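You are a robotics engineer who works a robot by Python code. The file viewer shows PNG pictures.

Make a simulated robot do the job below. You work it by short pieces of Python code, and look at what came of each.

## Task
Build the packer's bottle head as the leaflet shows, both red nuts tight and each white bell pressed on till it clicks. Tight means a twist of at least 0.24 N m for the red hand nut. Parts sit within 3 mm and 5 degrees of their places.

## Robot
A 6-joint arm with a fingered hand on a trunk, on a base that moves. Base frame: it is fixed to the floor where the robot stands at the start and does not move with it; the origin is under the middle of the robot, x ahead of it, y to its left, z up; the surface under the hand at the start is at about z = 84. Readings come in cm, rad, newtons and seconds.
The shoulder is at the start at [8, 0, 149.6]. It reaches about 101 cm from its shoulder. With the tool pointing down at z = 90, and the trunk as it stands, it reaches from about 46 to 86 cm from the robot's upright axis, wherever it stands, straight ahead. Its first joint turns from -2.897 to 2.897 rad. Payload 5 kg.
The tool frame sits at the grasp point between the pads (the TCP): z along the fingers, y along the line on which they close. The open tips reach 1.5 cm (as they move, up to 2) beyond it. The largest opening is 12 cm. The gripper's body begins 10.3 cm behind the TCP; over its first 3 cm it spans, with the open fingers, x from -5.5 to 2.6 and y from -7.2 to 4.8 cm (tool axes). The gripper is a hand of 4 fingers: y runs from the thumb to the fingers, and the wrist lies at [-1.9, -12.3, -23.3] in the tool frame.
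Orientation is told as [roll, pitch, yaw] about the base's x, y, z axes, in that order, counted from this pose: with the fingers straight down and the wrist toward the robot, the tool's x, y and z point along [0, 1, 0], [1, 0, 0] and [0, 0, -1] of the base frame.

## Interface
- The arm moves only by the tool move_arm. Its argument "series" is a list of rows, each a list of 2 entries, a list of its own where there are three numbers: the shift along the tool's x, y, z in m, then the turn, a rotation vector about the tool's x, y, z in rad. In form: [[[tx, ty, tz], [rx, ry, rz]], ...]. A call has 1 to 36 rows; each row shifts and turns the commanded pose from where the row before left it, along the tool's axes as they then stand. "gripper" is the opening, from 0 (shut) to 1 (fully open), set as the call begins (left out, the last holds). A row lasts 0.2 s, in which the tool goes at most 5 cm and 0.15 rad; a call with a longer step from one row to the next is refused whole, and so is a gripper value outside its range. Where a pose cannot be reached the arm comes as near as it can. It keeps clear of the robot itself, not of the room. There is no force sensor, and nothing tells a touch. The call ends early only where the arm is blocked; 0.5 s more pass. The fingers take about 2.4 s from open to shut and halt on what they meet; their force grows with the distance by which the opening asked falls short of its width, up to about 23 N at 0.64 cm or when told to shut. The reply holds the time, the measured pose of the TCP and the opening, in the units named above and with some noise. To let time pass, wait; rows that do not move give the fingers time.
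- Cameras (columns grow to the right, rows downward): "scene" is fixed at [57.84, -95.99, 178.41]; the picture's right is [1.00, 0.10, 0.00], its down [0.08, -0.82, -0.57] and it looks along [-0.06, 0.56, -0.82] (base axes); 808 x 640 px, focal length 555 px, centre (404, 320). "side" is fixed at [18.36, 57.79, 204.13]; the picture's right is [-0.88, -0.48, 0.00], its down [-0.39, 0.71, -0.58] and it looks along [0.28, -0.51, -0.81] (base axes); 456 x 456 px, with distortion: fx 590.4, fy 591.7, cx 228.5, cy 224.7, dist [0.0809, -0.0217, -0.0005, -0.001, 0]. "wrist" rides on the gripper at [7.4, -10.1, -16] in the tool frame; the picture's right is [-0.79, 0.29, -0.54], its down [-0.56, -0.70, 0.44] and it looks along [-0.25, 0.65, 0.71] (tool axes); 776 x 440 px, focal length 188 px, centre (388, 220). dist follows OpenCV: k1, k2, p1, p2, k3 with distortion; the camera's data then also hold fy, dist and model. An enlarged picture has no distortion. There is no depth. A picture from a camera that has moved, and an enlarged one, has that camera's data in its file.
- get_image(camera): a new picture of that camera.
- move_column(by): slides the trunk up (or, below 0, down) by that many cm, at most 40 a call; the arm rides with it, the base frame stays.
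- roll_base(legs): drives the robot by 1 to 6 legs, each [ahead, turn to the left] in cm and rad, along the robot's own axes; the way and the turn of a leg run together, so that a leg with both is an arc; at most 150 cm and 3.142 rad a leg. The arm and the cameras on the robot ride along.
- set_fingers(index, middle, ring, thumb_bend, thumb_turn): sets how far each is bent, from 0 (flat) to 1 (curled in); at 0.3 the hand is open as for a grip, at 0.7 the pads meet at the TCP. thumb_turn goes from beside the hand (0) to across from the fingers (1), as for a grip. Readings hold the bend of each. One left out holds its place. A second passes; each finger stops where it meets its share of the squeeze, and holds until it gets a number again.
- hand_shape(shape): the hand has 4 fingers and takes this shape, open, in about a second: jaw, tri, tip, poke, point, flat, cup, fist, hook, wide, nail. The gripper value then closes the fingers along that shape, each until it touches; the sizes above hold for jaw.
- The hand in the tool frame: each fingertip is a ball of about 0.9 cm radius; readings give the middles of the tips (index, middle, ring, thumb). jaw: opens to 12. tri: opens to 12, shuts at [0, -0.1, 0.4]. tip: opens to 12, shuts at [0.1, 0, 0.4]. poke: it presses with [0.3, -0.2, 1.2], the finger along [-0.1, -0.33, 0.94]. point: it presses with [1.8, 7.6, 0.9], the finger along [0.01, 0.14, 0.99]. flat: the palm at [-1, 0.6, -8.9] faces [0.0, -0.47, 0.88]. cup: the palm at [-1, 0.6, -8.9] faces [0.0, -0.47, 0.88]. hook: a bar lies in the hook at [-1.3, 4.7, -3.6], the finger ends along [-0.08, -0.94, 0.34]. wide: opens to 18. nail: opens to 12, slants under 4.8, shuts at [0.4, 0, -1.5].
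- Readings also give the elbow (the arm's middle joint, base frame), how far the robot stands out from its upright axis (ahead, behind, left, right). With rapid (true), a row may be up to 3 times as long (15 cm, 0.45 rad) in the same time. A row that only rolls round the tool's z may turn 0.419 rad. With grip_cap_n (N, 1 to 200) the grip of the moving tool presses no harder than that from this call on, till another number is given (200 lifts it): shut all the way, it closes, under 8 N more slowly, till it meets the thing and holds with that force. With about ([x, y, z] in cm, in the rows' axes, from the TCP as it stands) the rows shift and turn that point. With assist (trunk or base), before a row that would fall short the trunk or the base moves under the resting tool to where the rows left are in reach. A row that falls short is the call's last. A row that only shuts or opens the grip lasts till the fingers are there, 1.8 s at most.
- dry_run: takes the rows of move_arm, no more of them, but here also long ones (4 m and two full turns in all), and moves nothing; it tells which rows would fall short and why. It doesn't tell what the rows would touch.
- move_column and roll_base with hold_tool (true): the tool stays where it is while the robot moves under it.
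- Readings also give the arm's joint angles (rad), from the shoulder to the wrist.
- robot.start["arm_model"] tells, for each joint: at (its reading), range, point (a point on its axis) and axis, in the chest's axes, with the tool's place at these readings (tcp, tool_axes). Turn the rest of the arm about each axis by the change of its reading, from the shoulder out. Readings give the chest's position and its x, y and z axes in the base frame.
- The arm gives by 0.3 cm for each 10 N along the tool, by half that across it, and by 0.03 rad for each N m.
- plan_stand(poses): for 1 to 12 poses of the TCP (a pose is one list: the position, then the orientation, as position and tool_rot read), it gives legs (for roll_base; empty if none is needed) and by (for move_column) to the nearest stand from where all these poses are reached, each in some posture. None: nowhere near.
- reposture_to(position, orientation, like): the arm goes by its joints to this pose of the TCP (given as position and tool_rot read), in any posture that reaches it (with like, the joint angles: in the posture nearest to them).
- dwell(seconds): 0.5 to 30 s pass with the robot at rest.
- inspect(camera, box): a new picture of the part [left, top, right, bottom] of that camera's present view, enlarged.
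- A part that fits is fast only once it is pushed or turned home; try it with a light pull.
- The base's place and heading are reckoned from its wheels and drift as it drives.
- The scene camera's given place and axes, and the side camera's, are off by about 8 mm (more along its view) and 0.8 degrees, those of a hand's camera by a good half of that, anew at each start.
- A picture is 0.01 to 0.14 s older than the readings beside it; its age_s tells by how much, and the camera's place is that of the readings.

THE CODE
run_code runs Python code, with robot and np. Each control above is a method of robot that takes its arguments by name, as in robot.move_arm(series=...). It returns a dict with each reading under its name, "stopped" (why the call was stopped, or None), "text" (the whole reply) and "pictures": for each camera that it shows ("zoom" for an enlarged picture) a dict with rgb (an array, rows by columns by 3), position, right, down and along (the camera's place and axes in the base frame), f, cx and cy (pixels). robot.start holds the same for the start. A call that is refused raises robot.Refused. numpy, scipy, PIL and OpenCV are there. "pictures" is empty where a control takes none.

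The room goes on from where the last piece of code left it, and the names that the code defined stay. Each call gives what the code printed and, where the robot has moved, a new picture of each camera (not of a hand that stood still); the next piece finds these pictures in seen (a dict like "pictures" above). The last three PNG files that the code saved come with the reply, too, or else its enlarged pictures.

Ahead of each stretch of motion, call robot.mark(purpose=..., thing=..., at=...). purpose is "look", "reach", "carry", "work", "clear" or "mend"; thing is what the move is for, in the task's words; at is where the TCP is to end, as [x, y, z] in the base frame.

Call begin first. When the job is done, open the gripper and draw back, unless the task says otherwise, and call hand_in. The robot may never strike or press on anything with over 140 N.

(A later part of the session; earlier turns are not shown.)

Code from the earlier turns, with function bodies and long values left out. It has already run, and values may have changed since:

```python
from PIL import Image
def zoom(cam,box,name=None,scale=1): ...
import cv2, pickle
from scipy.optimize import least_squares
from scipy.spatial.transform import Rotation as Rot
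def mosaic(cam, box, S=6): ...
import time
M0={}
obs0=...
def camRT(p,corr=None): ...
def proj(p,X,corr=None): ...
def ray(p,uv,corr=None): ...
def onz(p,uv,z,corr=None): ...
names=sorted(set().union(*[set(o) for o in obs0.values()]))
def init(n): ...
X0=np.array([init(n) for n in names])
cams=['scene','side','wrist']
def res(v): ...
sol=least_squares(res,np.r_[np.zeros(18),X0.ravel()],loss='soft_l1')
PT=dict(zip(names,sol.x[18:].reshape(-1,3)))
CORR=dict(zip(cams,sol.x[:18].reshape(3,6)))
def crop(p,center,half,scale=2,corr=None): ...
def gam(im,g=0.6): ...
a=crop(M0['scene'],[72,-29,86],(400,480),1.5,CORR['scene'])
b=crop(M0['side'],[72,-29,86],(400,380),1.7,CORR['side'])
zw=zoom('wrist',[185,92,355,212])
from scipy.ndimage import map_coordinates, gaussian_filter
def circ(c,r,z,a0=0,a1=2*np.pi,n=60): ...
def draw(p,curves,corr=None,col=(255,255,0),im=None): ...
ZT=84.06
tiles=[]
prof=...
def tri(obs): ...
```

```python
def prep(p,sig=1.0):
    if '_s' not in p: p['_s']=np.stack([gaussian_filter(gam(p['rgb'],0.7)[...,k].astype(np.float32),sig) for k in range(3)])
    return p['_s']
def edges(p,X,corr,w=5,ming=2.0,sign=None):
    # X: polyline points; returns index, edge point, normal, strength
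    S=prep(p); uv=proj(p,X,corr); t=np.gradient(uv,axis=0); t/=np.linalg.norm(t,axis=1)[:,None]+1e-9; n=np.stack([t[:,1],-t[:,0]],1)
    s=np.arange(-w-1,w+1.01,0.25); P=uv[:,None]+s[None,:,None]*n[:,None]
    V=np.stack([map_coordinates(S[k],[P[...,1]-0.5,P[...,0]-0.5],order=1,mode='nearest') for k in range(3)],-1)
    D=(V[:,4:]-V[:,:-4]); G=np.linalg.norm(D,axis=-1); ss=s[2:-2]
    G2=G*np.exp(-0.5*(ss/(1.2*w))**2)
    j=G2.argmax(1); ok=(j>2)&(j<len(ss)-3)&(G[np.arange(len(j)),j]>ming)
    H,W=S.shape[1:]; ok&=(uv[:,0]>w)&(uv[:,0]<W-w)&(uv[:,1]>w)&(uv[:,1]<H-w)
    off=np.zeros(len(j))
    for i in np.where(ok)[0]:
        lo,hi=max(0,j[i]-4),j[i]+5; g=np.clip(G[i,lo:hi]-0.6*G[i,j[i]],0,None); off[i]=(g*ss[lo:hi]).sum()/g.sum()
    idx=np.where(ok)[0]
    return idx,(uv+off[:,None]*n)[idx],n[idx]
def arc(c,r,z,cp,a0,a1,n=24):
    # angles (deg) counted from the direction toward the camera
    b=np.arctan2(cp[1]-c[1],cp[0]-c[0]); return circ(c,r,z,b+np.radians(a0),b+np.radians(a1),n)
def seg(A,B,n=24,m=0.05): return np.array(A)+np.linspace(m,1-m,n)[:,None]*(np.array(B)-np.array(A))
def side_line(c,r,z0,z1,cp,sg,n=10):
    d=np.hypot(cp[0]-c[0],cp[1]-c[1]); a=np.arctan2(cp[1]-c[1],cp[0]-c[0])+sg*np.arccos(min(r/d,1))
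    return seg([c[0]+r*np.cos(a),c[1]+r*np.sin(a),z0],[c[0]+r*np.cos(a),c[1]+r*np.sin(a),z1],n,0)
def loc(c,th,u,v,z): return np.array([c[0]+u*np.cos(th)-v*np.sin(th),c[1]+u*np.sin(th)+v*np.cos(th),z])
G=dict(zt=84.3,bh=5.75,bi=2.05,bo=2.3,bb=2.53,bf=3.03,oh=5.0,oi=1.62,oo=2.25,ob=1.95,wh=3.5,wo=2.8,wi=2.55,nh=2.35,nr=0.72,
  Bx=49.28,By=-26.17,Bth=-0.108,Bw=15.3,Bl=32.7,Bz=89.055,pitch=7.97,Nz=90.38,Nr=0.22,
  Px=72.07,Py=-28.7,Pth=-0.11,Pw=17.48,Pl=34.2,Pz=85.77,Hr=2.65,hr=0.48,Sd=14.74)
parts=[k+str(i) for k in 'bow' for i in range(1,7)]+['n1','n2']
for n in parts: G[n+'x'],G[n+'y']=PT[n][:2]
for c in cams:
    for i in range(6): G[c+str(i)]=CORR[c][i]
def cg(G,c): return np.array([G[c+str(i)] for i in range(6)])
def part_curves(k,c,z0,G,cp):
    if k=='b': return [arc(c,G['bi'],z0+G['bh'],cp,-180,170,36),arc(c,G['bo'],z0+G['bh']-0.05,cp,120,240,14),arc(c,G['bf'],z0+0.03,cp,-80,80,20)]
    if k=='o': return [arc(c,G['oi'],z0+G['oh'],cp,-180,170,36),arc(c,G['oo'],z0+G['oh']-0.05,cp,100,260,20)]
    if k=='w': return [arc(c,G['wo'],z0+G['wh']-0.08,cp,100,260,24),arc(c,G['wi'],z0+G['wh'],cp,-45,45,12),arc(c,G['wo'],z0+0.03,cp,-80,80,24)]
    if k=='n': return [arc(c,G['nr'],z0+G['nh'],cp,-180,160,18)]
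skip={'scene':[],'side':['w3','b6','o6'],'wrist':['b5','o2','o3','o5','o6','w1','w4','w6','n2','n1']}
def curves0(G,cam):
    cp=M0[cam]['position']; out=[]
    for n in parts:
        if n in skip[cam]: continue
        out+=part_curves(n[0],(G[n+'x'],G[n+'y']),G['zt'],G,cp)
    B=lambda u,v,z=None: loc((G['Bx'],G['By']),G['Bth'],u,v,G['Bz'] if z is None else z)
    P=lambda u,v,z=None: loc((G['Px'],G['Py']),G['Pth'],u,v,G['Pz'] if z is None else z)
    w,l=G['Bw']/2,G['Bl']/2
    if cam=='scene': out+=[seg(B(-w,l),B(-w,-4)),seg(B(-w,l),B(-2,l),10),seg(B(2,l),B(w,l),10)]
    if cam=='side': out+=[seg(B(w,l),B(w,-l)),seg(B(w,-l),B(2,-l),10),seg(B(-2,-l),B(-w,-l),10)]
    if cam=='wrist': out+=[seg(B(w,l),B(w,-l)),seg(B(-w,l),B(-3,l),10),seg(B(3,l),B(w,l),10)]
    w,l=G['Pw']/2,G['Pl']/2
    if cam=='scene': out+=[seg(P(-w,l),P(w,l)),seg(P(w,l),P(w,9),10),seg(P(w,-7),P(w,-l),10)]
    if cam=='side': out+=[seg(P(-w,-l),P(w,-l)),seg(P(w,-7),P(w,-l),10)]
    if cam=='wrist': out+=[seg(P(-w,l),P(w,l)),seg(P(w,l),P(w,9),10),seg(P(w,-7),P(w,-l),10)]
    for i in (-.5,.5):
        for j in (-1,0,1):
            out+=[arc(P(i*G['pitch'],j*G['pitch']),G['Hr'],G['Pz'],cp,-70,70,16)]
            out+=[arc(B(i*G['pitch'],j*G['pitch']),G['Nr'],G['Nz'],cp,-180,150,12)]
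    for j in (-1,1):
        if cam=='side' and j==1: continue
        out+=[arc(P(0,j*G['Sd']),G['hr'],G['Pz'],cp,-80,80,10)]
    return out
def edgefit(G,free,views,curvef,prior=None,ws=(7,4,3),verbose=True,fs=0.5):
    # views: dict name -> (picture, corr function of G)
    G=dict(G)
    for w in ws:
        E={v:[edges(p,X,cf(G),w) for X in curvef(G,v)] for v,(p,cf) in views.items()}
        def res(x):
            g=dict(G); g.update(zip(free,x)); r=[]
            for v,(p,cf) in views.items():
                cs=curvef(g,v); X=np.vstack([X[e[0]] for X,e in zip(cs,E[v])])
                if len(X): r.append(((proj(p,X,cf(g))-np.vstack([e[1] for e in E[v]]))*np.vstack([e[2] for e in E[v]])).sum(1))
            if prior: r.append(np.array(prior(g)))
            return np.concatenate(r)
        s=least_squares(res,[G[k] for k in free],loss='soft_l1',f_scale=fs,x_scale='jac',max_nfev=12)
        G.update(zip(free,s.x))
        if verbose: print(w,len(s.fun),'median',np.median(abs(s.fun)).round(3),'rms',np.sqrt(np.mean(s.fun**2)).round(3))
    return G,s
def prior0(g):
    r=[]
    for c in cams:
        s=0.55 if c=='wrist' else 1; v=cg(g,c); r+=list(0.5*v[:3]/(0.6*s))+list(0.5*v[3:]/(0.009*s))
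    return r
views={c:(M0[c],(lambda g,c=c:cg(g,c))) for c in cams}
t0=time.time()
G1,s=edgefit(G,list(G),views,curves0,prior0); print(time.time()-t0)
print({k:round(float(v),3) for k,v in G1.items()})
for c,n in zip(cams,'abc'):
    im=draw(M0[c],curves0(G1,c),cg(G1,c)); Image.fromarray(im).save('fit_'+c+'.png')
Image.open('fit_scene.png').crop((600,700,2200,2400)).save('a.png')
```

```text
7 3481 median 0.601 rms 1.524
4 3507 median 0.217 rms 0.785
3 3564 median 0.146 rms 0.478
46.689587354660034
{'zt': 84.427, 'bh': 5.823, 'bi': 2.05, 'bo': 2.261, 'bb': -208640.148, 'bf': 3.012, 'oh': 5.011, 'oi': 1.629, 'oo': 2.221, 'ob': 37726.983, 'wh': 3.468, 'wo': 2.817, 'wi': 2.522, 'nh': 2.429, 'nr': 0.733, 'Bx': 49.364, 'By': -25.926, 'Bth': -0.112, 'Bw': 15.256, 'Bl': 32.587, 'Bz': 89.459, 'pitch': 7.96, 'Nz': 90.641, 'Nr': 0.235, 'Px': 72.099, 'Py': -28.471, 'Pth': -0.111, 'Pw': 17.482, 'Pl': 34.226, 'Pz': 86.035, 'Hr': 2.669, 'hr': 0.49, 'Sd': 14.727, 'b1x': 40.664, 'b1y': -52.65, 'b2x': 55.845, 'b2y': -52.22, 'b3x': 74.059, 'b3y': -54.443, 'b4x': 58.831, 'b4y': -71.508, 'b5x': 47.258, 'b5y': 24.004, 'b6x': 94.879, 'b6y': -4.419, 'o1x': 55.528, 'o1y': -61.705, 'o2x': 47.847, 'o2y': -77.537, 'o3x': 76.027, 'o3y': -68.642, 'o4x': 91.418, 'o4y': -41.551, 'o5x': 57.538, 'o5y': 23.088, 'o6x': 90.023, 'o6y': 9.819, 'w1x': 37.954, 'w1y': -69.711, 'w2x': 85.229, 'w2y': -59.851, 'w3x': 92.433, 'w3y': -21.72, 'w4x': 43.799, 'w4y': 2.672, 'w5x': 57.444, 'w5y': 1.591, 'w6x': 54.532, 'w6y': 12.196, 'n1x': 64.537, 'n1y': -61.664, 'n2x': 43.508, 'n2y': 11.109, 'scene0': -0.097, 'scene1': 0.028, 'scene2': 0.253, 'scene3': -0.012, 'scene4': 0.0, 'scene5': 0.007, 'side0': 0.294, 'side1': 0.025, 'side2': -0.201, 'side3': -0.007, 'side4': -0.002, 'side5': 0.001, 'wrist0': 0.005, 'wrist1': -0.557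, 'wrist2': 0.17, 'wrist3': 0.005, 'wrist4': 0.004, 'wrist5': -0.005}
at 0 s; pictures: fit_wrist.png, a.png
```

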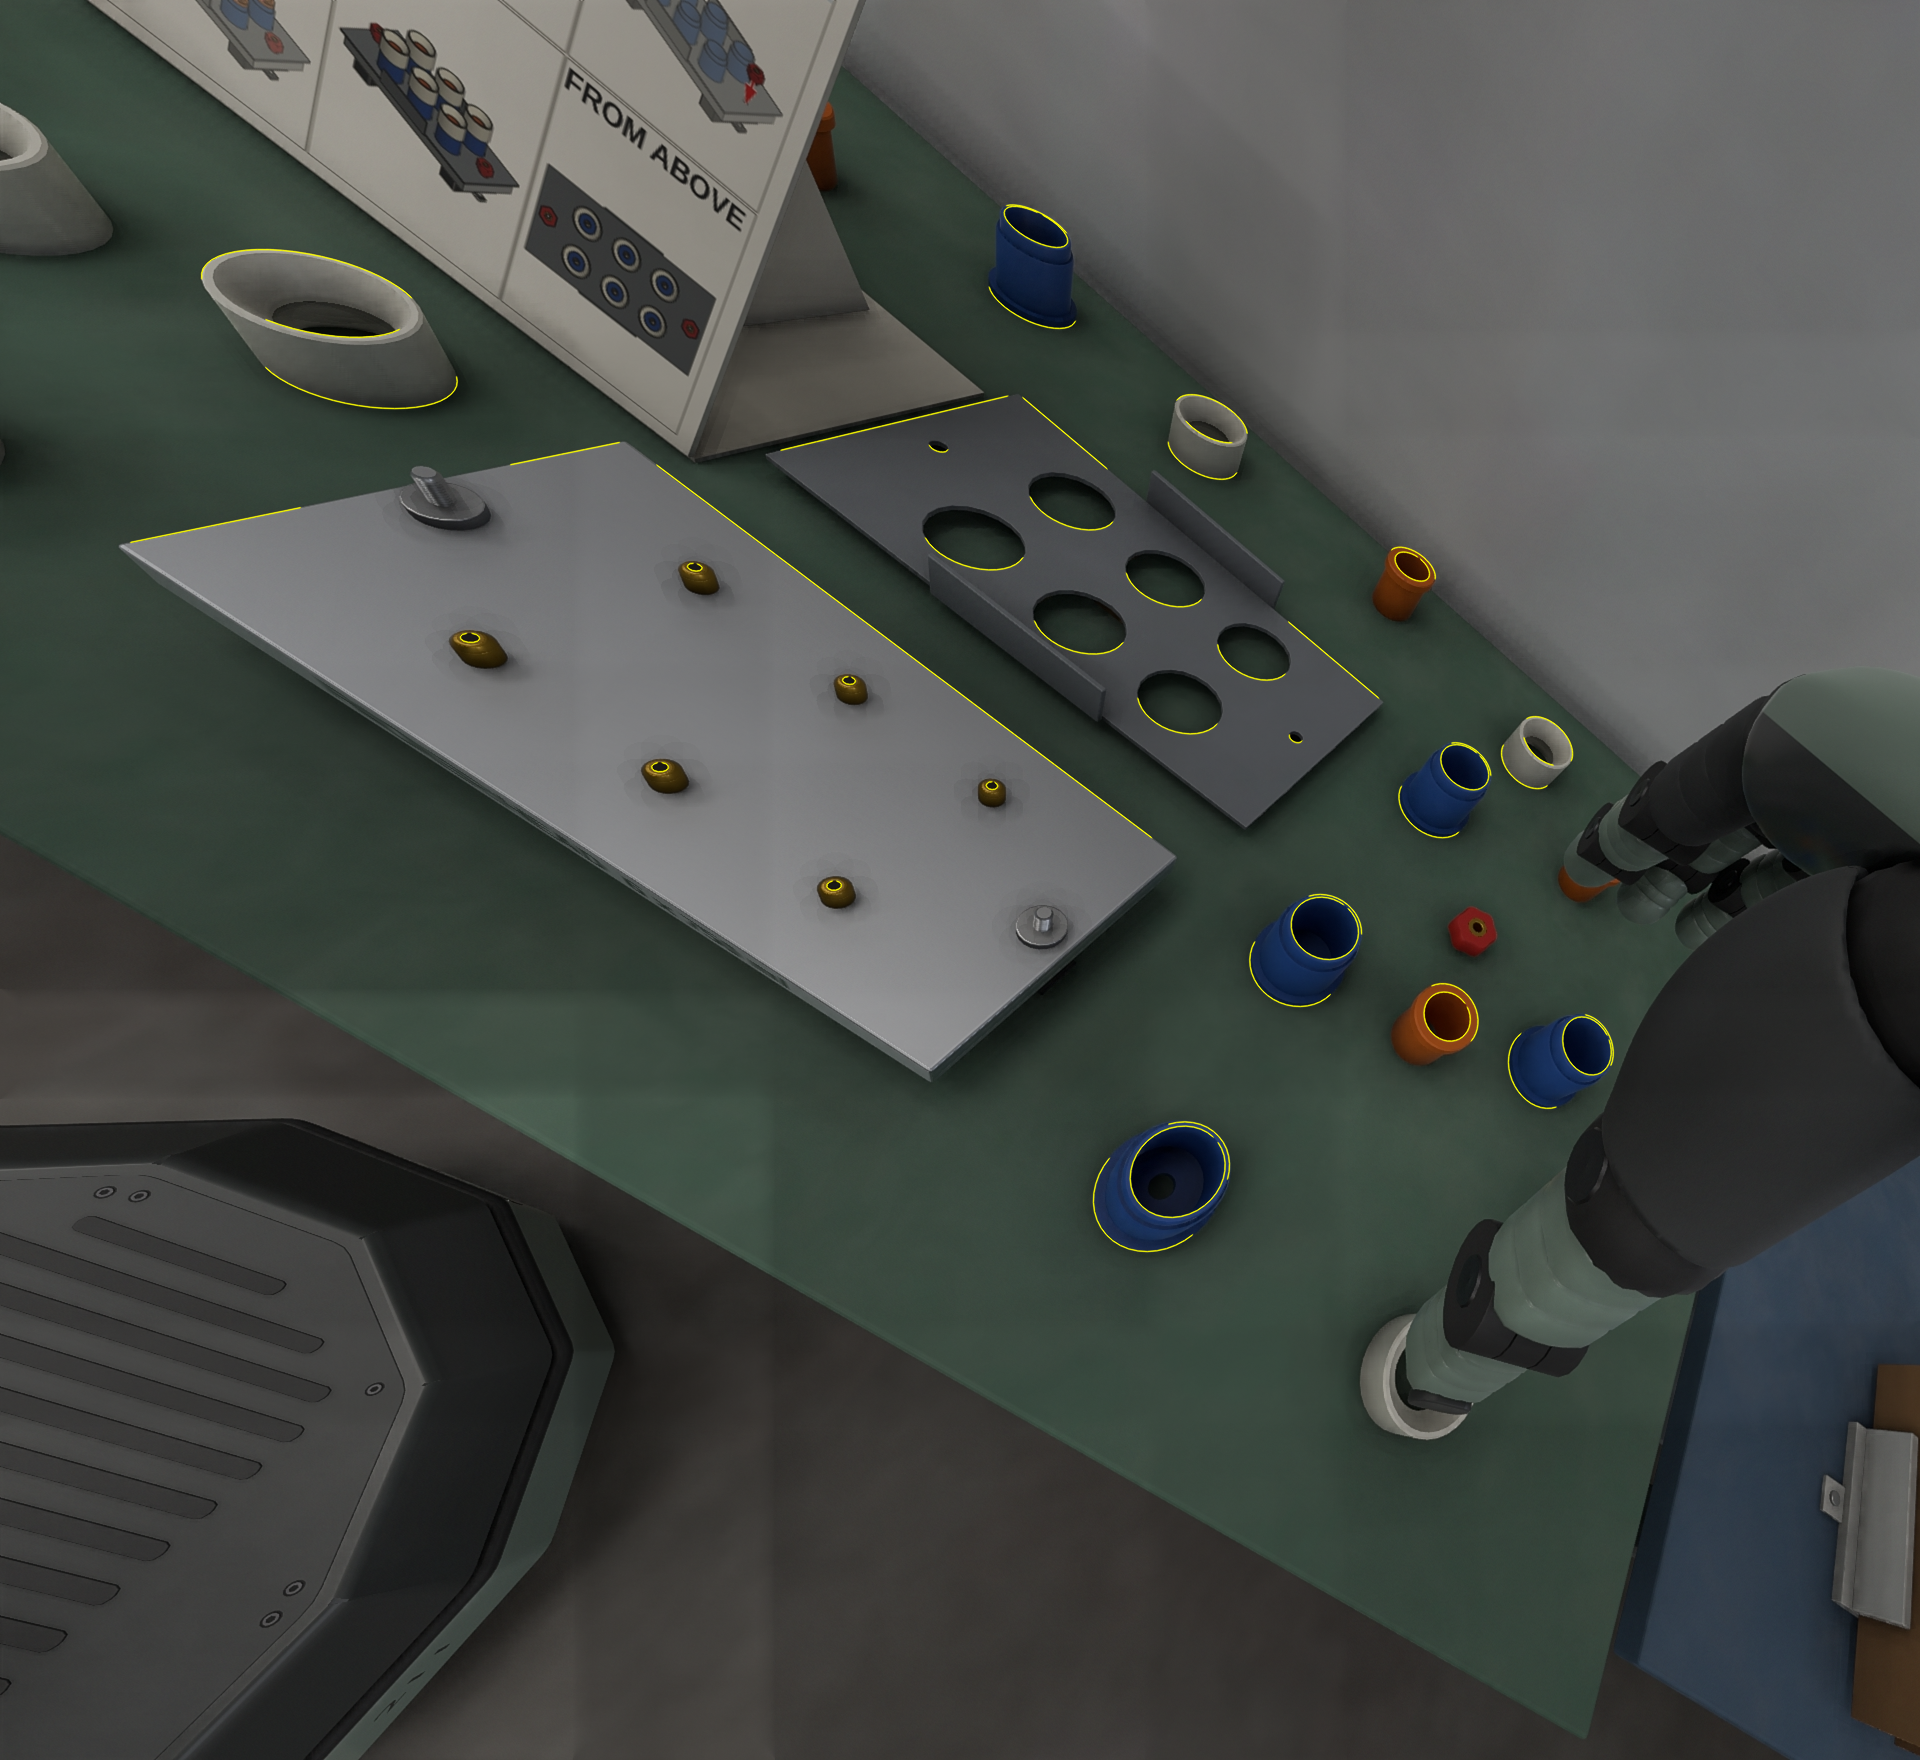

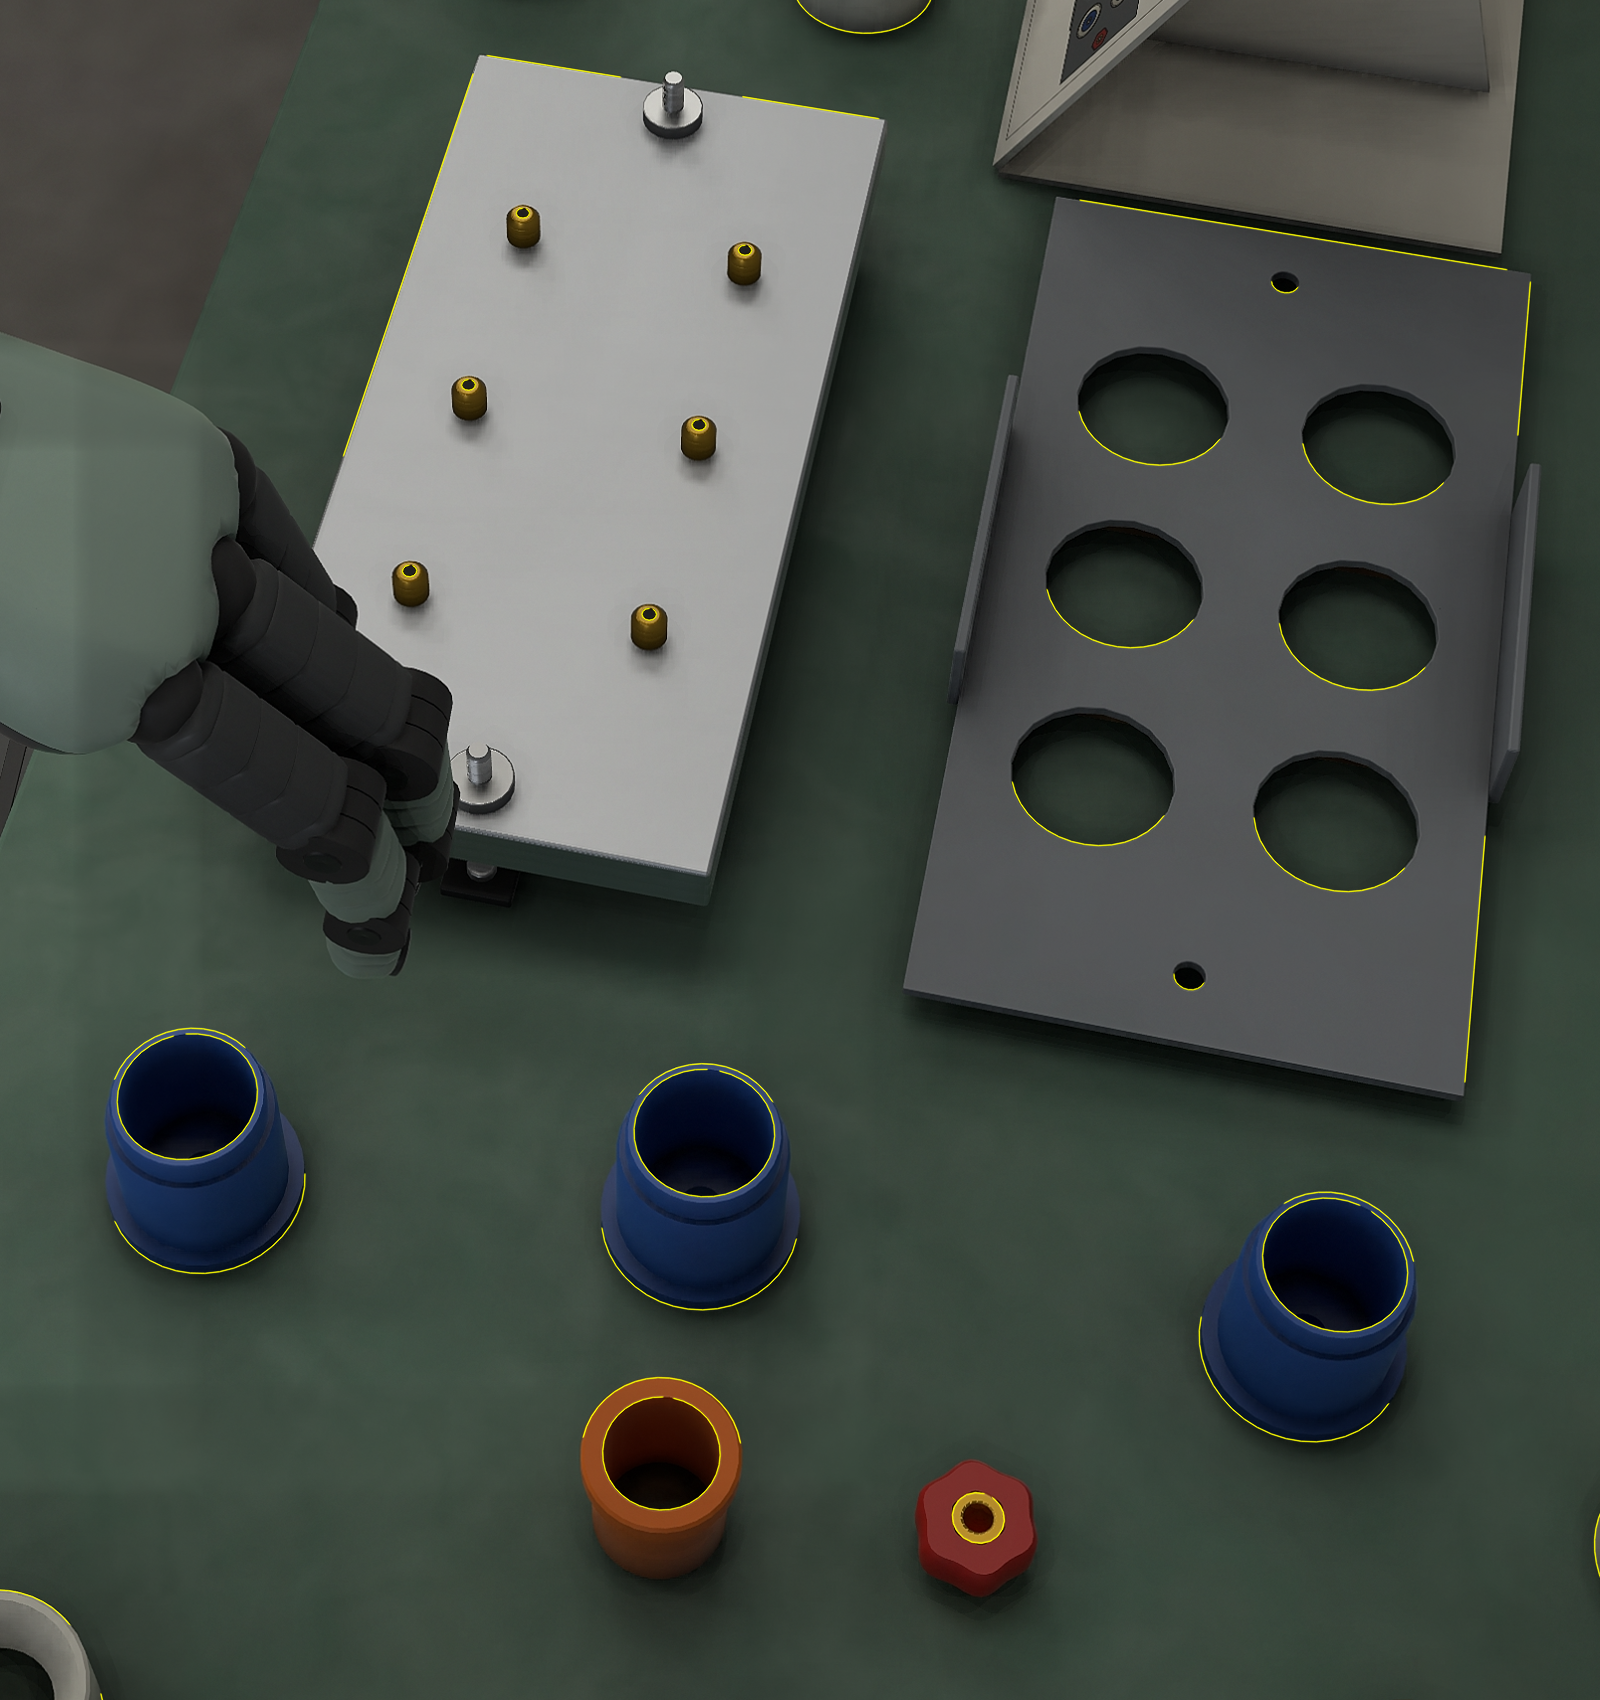

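```python
G1['bb']=2.52; G1['ob']=1.95
AM=robot.start['arm_model']; JI=[0,1,3,4,5,6]
Q0=np.array(AM['at'])[JI]; JP=np.array(AM['point'])[JI]; JA=np.array(AM['axis'])[JI]; JA/=np.linalg.norm(JA,axis=1)[:,None]; JR=np.array(AM['range'])[JI]
R0=np.array([[0,1,0],[1,0,0],[0,0,-1.]]).T
TC0=np.array(AM['tcp']); TR0=np.array(AM['tool_axes']).T; u,s_,vt=np.linalg.svd(TR0); TR0=u@vt
def rod(a,t):
    K=np.array([[0,-a[2],a[1]],[a[2],0,-a[0]],[-a[1],a[0],0]]); return np.eye(3)+np.sin(t)*K+(1-np.cos(t))*K@K
BASE=[0.,0.,0.]
def Rz(t): return rod(np.array([0,0,1.]),t)
def fk(q,h,full=False,base=None):
    base=BASE if base is None else base
    R=Rz(base[2]); p=np.array([base[0],base[1],h]); pts=[];axs=[]
    for i in range(6):
        pts.append(R@JP[i]+p); axs.append(R@JA[i])
        Ri=rod(JA[i],q[i]-Q0[i]); p=p+R@(JP[i]-Ri@JP[i]); R=R@Ri
    if full: return R@TC0+p,R@TR0,np.array(pts),np.array(axs)
    return R@TC0+p,R@TR0
def rpy2R(r): return Rot.from_euler('xyz',r).as_matrix()@R0
def R2rpy(R): return Rot.from_matrix(R@R0.T).as_euler('xyz')
def ik(p,R,h,q0,it=60,base=None,lim=True):
    q=np.array(q0,float)
    for _ in range(it):
        pp,RR,pts,axs=fk(q,h,True,base)
        e=np.r_[(p-pp)/30,Rot.from_matrix(R@RR.T).as_rotvec()]
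        if np.linalg.norm(e)<1e-5: break
        J=np.vstack([np.cross(axs,pp-pts).T/30,axs.T])
        dq=J.T@np.linalg.solve(J@J.T+1e-4*np.eye(6),e); m=abs(dq).max()
        q+=dq*min(1,0.3/m)
        if lim: q=np.clip(q,JR[:,0],JR[:,1])
    return q,np.linalg.norm(e)*30
def margin(q): return np.minimum(q-JR[:,0],JR[:,1]-q).min()
pp,RR,pts,axs=fk(Q0,149.58,True); print(pp,R2rpy(RR)); print(pts)
print('wrist centre in tool',RR.T@(pts[4]-pp), 'j6 axis in tool',RR.T@axs[5], RR.T@(pts[5]-pp))
print(np.linalg.norm(pts[2]-pts[1]),np.linalg.norm(pts[4]-pts[2]))
XY={n:np.array([G1[n+'x'],G1[n+'y']]) for n in parts}
Bloc=lambda u,v,z=0,G=None: loc(((G or G1)['Bx'],(G or G1)['By']),(G or G1)['Bth'],u,v,z)
for i,(u,v) in enumerate([(-.5,1),(.5,1),(-.5,0),(.5,0),(-.5,-1),(.5,-1)]): XY['N%d'%(i+1)]=Bloc(u*7.96,v*7.96)[:2]
XY['S1']=Bloc(0,14.73)[:2];XY['S2']=Bloc(0,-14.73)[:2]
for n,xy in XY.items():
    az=np.arctan2(xy[1],xy[0]-8); row=[]
    z={'b':89,'o':88.5,'w':86.5,'n':86,'N':94,'S':92}[n[0]]
    for h in (149.6,140,130,120,112):
        q,e=ik(np.r_[xy,z],rpy2R([0,0,az]),h,[-az,0.6,1.3,0,-1.3,0])
        row.append('%5.2f/%4.1f'%(margin(q),e))
    print(n,xy,'r=%.1f az=%.2f'%(np.hypot(xy[0]-8,xy[1]),az),row)
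```

```text
[ 41.85 -57.89 115.48] [-0.001  0.    -0.   ]
[[  7.99   0.04 160.09]
 [  7.99   0.03 149.59]
 [ 18.99 -30.49 124.7 ]
 [ 22.83 -41.15 126.94]
 [ 29.56 -59.82 138.78]
 [ 33.77 -59.82 133.19]]
wrist centre in tool [ -1.944 -12.297 -23.295] j6 axis in tool [-0.     0.602  0.799] [ -1.94   -8.085 -17.707]
40.889882611717034 34.20848140447044
b1 [ 40.664 -52.65 ] r=62.0 az=-1.02 [' 0.95/ 0.0', ' 0.69/ 0.0', ' 0.42/ 0.0', ' 0.18/ 0.0', ' 0.01/ 0.0']
b2 [ 55.845 -52.22 ] r=70.8 az=-0.83 [' 0.96/ 0.0', ' 0.83/ 0.0', ' 0.58/ 0.0', ' 0.36/ 0.0', ' 0.21/ 0.0']
b3 [ 74.059 -54.443] r=85.6 az=-0.69 [' 0.07/ 7.5', ' 0.07/ 3.6', ' 0.00/ 0.4', ' 0.55/ 0.0', ' 0.61/ 0.0']
b4 [ 58.831 -71.508] r=87.7 az=-0.95 [' 0.07/ 9.4', ' 0.07/ 5.6', ' 0.07/ 2.8', ' 0.30/ 1.1', ' 0.19/ 3.8']
b5 [47.258 24.004] r=46.0 az=0.55 [' 0.68/ 0.0', ' 0.45/ 0.0', ' 0.25/ 0.0', ' 0.00/ 3.3', ' 0.00/16.6']
b6 [94.879 -4.419] r=87.0 az=-0.05 [' 0.07/ 8.7', ' 0.07/ 4.9', ' 0.07/ 2.0', ' 0.18/ 0.0', ' 0.37/ 0.0']
o1 [ 55.528 -61.705] r=77.9 az=-0.91 [' 0.29/ 1.1', ' 0.80/ 0.0', ' 0.76/ 0.0', ' 0.55/ 0.0', ' 0.41/ 0.0']
o2 [ 47.847 -77.537] r=87.2 az=-1.10 [' 0.07/ 9.1', ' 0.07/ 5.3', ' 0.07/ 2.3', ' 0.00/ 0.3', ' 0.30/ 0.0']
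o3 [ 76.027 -68.642] r=96.6 az=-0.79 [' 0.07/17.6', ' 0.07/14.1', ' 0.07/11.5', ' 0.07/ 9.9', ' 0.10/ 9.6']
o4 [ 91.418 -41.551] r=93.2 az=-0.46 [' 0.07/14.5', ' 0.07/10.9', ' 0.07/ 8.1', ' 0.07/ 6.5', ' 0.13/ 6.3']
o5 [57.538 23.088] r=54.7 az=0.44 [' 0.90/ 0.0', ' 0.63/ 0.0', ' 0.34/ 0.0', ' 0.07/ 0.0', ' 0.00/ 5.7']
o6 [90.023  9.819] r=82.6 az=0.12 [' 0.07/ 5.1', ' 0.29/ 0.9', ' 0.69/ 0.0', ' 0.71/ 0.0', ' 0.58/ 0.0']
w1 [ 37.954 -69.711] r=75.9 az=-1.16 [' 0.23/ 0.0', ' 0.88/ 0.0', ' 0.75/ 0.0', ' 0.53/ 0.0', ' 0.39/ 0.0']
w2 [ 85.229 -59.851] r=97.7 az=-0.66 [' 0.07/19.4', ' 0.07/15.8', ' 0.07/13.0', ' 0.07/11.2', ' 0.07/10.6']
w3 [ 92.433 -21.72 ] r=87.2 az=-0.25 [' 0.07/10.0', ' 0.07/ 6.0', ' 0.07/ 2.8', ' 0.18/ 6.9', ' 0.30/ 0.0']
w4 [43.799  2.672] r=35.9 az=0.07 [' 0.54/ 0.0', ' 0.28/ 0.0', ' 0.05/ 0.0', ' 0.00/ 3.5', ' 0.00/16.1']
w5 [57.444  1.591] r=49.5 az=0.03 [' 0.83/ 0.0', ' 0.59/ 0.0', ' 0.36/ 0.0', ' 0.05/ 0.0', ' 0.00/ 8.3']
w6 [54.532 12.196] r=48.1 az=0.26 [' 0.80/ 0.0', ' 0.55/ 0.0', ' 0.35/ 0.0', ' 0.03/ 0.0', ' 0.00/ 9.6']
n1 [ 64.537 -61.664] r=83.7 az=-0.83 [' 0.07/ 7.2', ' 0.07/ 3.0', ' 0.45/ 0.0', ' 0.73/ 0.0', ' 0.66/ 0.0']
n2 [43.508 11.109] r=37.2 az=0.30 [' 0.57/ 0.0', ' 0.31/ 0.0', ' 0.09/ 0.0', ' 0.00/ 2.3', ' 0.00/15.0']
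N1 [ 46.295 -17.573] r=42.1 az=-0.43 [' 0.46/ 0.0', ' 0.25/ 0.0', ' 0.05/ 0.0', ' 0.00/15.0', ' 0.00/32.2']
N2 [ 54.205 -18.459] r=49.8 az=-0.38 [' 0.65/ 0.0', ' 0.43/ 0.0', ' 0.13/ 0.0', ' 0.00/ 7.3', ' 0.00/19.0']
N3 [ 45.409 -25.483] r=45.3 az=-0.60 [' 0.53/ 0.0', ' 0.33/ 0.0', ' 0.08/ 0.0', ' 0.00/11.9', ' 0.00/30.0']
N4 [ 53.319 -26.369] r=52.4 az=-0.53 [' 0.72/ 0.0', ' 0.45/ 0.0', ' 0.16/ 0.0', ' 0.00/ 4.9', ' 0.00/14.6']
N5 [ 44.523 -33.394] r=49.5 az=-0.74 [' 0.64/ 0.0', ' 0.43/ 0.0', ' 0.13/ 0.0', ' 0.00/ 7.5', ' 0.00/19.5']
N6 [ 52.433 -34.28 ] r=56.1 az=-0.66 [' 0.76/ 0.0', ' 0.49/ 0.0', ' 0.21/ 0.0', ' 0.00/ 1.8', ' 0.00/ 9.8']
S1 [ 51.004 -11.288] r=44.5 az=-0.26 [' 0.56/ 0.0', ' 0.35/ 0.0', ' 0.14/ 0.0', ' 0.00/ 9.2', ' 0.00/26.2']
S2 [ 47.725 -40.565] r=56.8 az=-0.80 [' 0.82/ 0.0', ' 0.55/ 0.0', ' 0.27/ 0.0', ' 0.02/ 0.0', ' 0.00/ 7.1']
at 0 s; pictures: none, as the robot has not moved
```

```python
C1={c:cg(G1,c) for c in cams}
def T2(**o): return tri([(M0[c],np.array(uv)*2+1,C1[c]) for c,uv in o.items()])
LF=dict(top0=T2(scene=(1077,187),side=(409,450)),fb0=T2(scene=(798,433),side=(589,748),wrist=(345,227)),fb1=T2(scene=(868,97),side=(229,1156)),bb0=T2(scene=(1051,475),wrist=(492,196)),bb1=onz(M0['side'],np.array((39,1012))*2+1,84.7,C1['side']))
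print(LF)
for c,uv in [('scene',(578,53)),('scene',(1300,152)),('scene',(15,1523)),('side',(760,86))]: print(onz(M0[c],np.array(uv)*2+1,84.43,C1[c]))
z=zoom('scene',[0,0,420,460]); z['rgb']=gam(z['rgb'],0.55)
pp,RR,pts,axs=fk(Q0,149.58,True)
def sph(p,c,r,corr):
    d=np.array(c)-p['position']; d/=np.linalg.norm(d); a=np.cross(d,[0,0,1.]);a/=np.linalg.norm(a); b=np.cross(d,a); t=np.linspace(0,2*np.pi,40)
    return np.array(c)+r*(np.cos(t)[:,None]*a+np.sin(t)[:,None]*b)
im=draw(z,[np.vstack([pts,pp])]+[sph(z,c,6,None) for c in pts[1:]],C1['scene']); Image.fromarray(im).resize((1212,960),Image.LANCZOS).save('a.png')
tips=np.array(robot.start['fingertips'])@RR.T+pp
q=crop(M0['scene'],pp+[-2,0,8],(560,420),1.3,C1['scene']); q['rgb']=gam(q['rgb'])
Image.fromarray(draw(q,[sph(q,c,0.9,None) for c in tips],C1['scene'])).save('b.png')
q=crop(M0['side'],pp+[-2,0,6],(380,260),2,C1['side']); q['rgb']=gam(q['rgb'])
Image.fromarray(draw(q,[sph(q,c,0.9,None) for c in tips],C1['side'])).save('c.png')
```

```text
{'top0': array([ 77.933,  -9.975, 110.687]), 'fb0': array([63.088, -8.285, 85.003]), 'fb1': array([67.636, 33.15 , 85.034]), 'bb0': array([ 82.026, -10.393,  84.778]), 'bb1': array([86.546, 31.045, 84.7  ])}
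[40.998 37.696 84.43 ]
[105.691  30.415  84.43 ]
[ 26.861 -86.351  84.43 ]
[ 91.533 -93.322  84.43 ]
at 0 s; pictures: a.png, b.png, c.png
```

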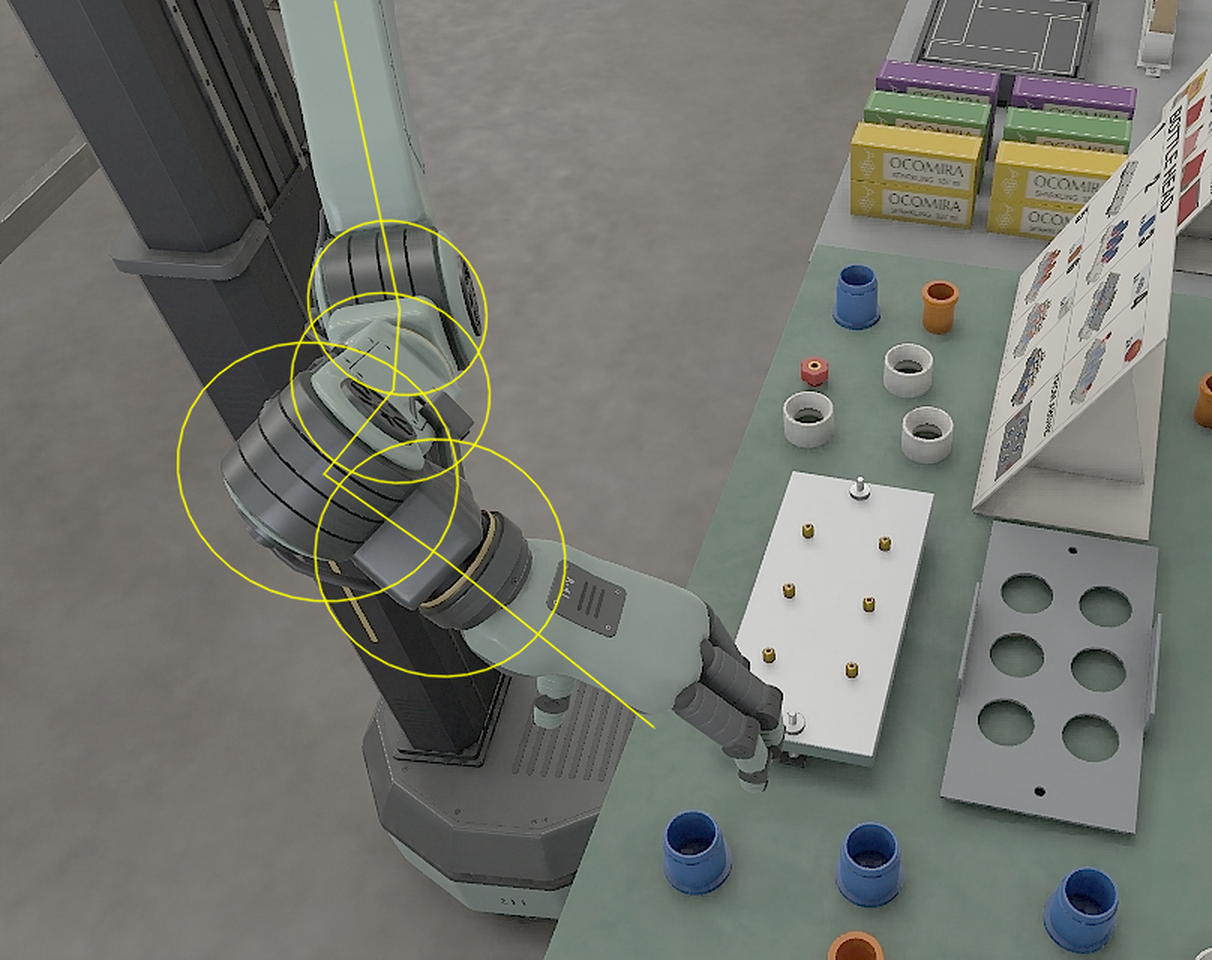

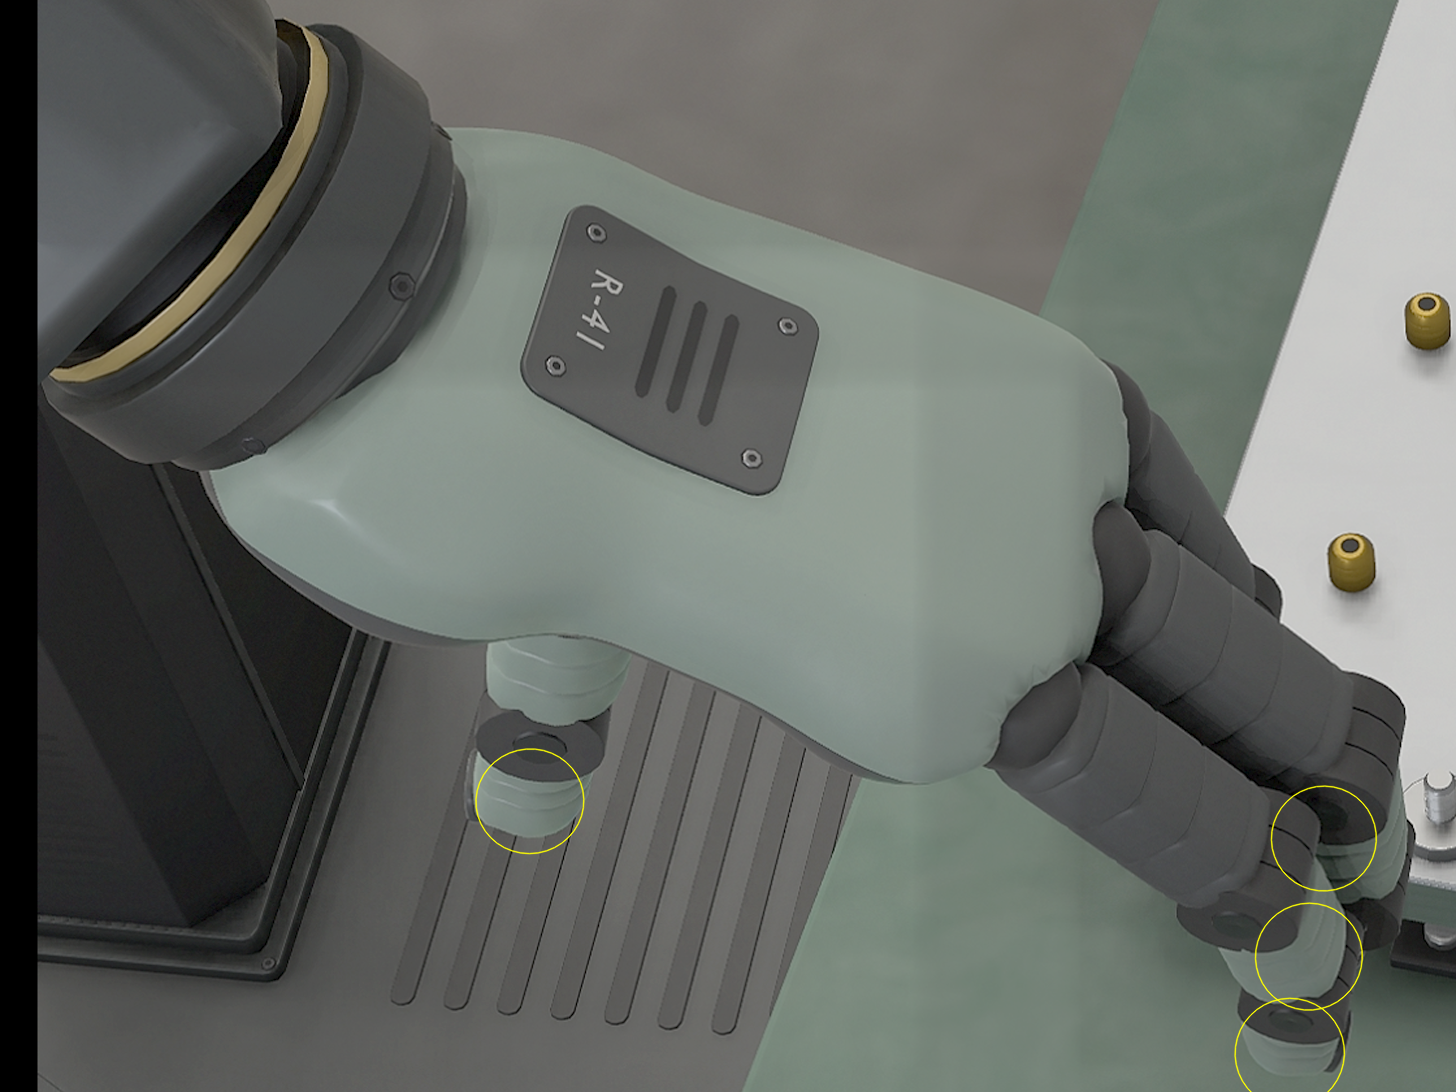

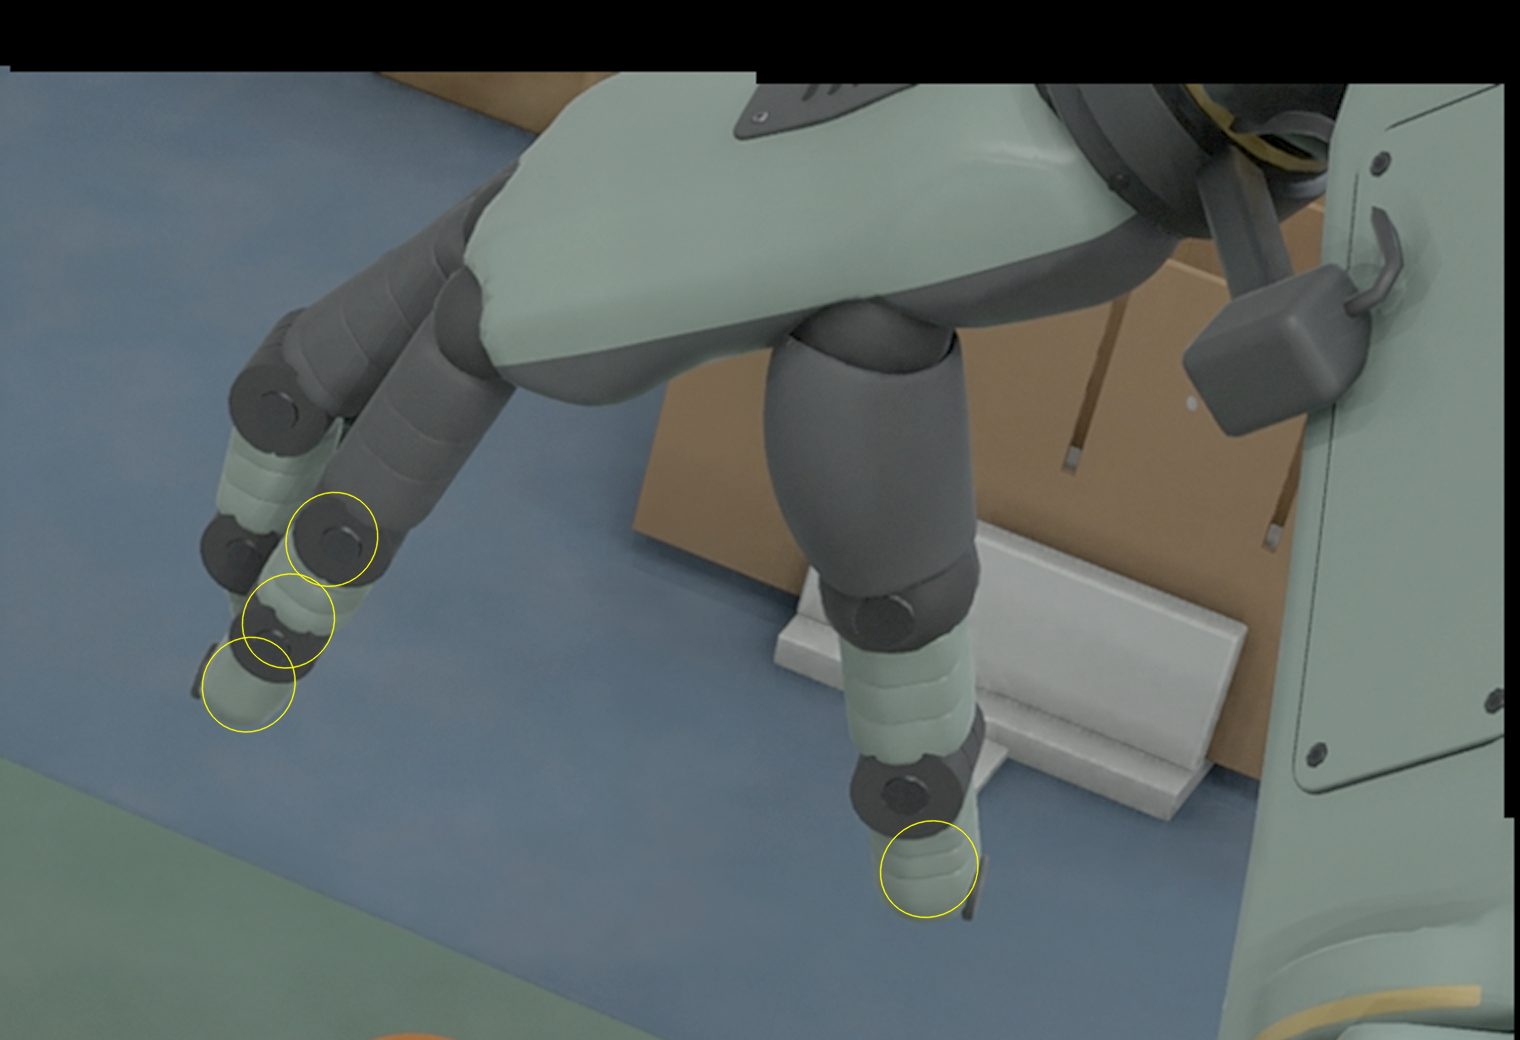

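```python
im=gam(M0['side']['rgb'],0.45); Image.fromarray(im[1500:,:1300]).save('a.png'); Image.fromarray(im[700:,1200:]).resize((1152,1527)).save('b.png')
ST=robot.start
def cur(st=None):
    st=st or ST; return np.array(st['position'],float),rpy2R(st['tool_rot'])
def row(p0,Ra,p1,Rb): return [list(map(float,Ra.T@(p1-p0)/100)),list(map(float,Rot.from_matrix(Ra.T@Rb).as_rotvec()))]
p,R=cur()
r=robot.dry_run(series=[row(p,R,np.array([24.3,-17.6,94]),rpy2R([0,0,0]))]); print(r)
r=robot.dry_run(series=[row(p,R,np.array([46.3,-17.6,94]),rpy2R([0,0,0]))]); print(r)
r=robot.dry_run(series=[row(p,R,np.array([24.3,-17.6,94]),rpy2R([0,0,-2.4]))]); print(r)
r=robot.dry_run(series=[row(p,R,np.array([24.3,-17.6,94]),rpy2R([0,0,0.8]))]); print(r)
r=robot.dry_run(series=[row(p,R,np.array([31,-25.4,94]),rpy2R([0,0,0.68]))]); print(r)
```

```text
{'stopped': None, 'text': 'every row is in reach\nfingertips at the last pose, as now bent (base frame): [[31.0, -16.9, 93.6], [31.1, -19.1, 93.5], [31.1, -21.3, 94.0], [17.3, -17.7, 93.8]]', 'every row is in reach': '', 'fingertips at the last pose, as now bent (base frame)': [[31.0, -16.9, 93.6], [31.1, -19.1, 93.5], [31.1, -21.3, 94.0], [17.3, -17.7, 93.8]], 'pictures': {}}
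{'stopped': None, 'text': 'every row is in reach\nfingertips at the last pose, as now bent (base frame): [[53.0, -16.8, 93.6], [53.1, -19.0, 93.4], [53.1, -21.2, 93.9], [39.3, -17.6, 93.8]]', 'every row is in reach': '', 'fingertips at the last pose, as now bent (base frame)': [[53.0, -16.8, 93.6], [53.1, -19.0, 93.4], [53.1, -21.2, 93.9], [39.3, -17.6, 93.8]], 'pictures': {}}
{'stopped': None, 'text': 'would fall short: row 1 (row 1: joint 5 at its end (1 is at the shoulder); short by 4.5 cm and 0.227 rad; no clear posture reaches the last pose from here; it does with the base 20.0 cm ahead and 0.0 to the left; with assist the robot looks for a place from which the rows are in reach)\nfingertips at the last pose, as now bent (base frame): [[19.7, -22.9, 93.6], [18.2, -21.3, 93.5], [16.7, -19.7, 94.0], [29.3, -13.0, 93.8]]', 'would fall short': 'row 1 (row 1: joint 5 at its end (1 is at the shoulder); short by 4.5 cm and 0.227 rad; no clear posture reaches the last pose from here; it does with the base 20.0 cm ahead and 0.0 to the left; with assist the robot looks for a place from which the rows are in reach)', 'fingertips at the last pose, as now bent (base frame)': [[19.7, -22.9, 93.6], [18.2, -21.3, 93.5], [16.7, -19.7, 94.0], [29.3, -13.0, 93.8]], 'pictures': {}}
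{'stopped': None, 'text': 'would fall short: row 1 (row 1: joint 5 at its end (1 is at the shoulder); short by 32.6 cm and 0.541 rad; no clear posture reaches the last pose from here; it does with the base -10.0 cm ahead and 0.0 to the left; it does with the tool turned by [-0.175, -0.192, 0.0] rad about the base axes; with assist the robot looks for a place from which the rows are in reach)\nfingertips at the last pose, as now bent (base frame): [[28.4, -12.2, 93.6], [30.0, -13.7, 93.5], [31.6, -15.2, 94.0], [19.4, -22.6, 93.8]]', 'would fall short': 'row 1 (row 1: joint 5 at its end (1 is at the shoulder); short by 32.6 cm and 0.541 rad; no clear posture reaches the last pose from here; it does with the base -10.0 cm ahead and 0.0 to the left; it does with the tool turned by [-0.175, -0.192, 0.0] rad about the base axes; with assist the robot looks for a place from which the rows are in reach)', 'fingertips at the last pose, as now bent (base frame)': [[28.4, -12.2, 93.6], [30.0, -13.7, 93.5], [31.6, -15.2, 94.0], [19.4, -22.6, 93.8]], 'pictures': {}}
{'stopped': None, 'text': 'would fall short: row 1 (row 1: joint 5 at its end (1 is at the shoulder); short by 12.4 cm and 0.227 rad; the last pose is in reach with the trunk moved by 5.0 cm; with assist the robot looks for a place from which the rows are in reach)\nfingertips at the last pose, as now bent (base frame): [[35.7, -20.6, 93.6], [37.1, -22.2, 93.5], [38.5, -23.9, 94.0], [25.5, -29.8, 93.8]]', 'would fall short': 'row 1 (row 1: joint 5 at its end (1 is at the shoulder); short by 12.4 cm and 0.227 rad; the last pose is in reach with the trunk moved by 5.0 cm; with assist the robot looks for a place from which the rows are in reach)', 'fingertips at the last pose, as now bent (base frame)': [[35.7, -20.6, 93.6],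 [37.1, -22.2, 93.5], [38.5, -23.9, 94.0], [25.5, -29.8, 93.8]], 'pictures': {}}
at 0 s; pictures: scene, wrist, side, a.png, b.png
```

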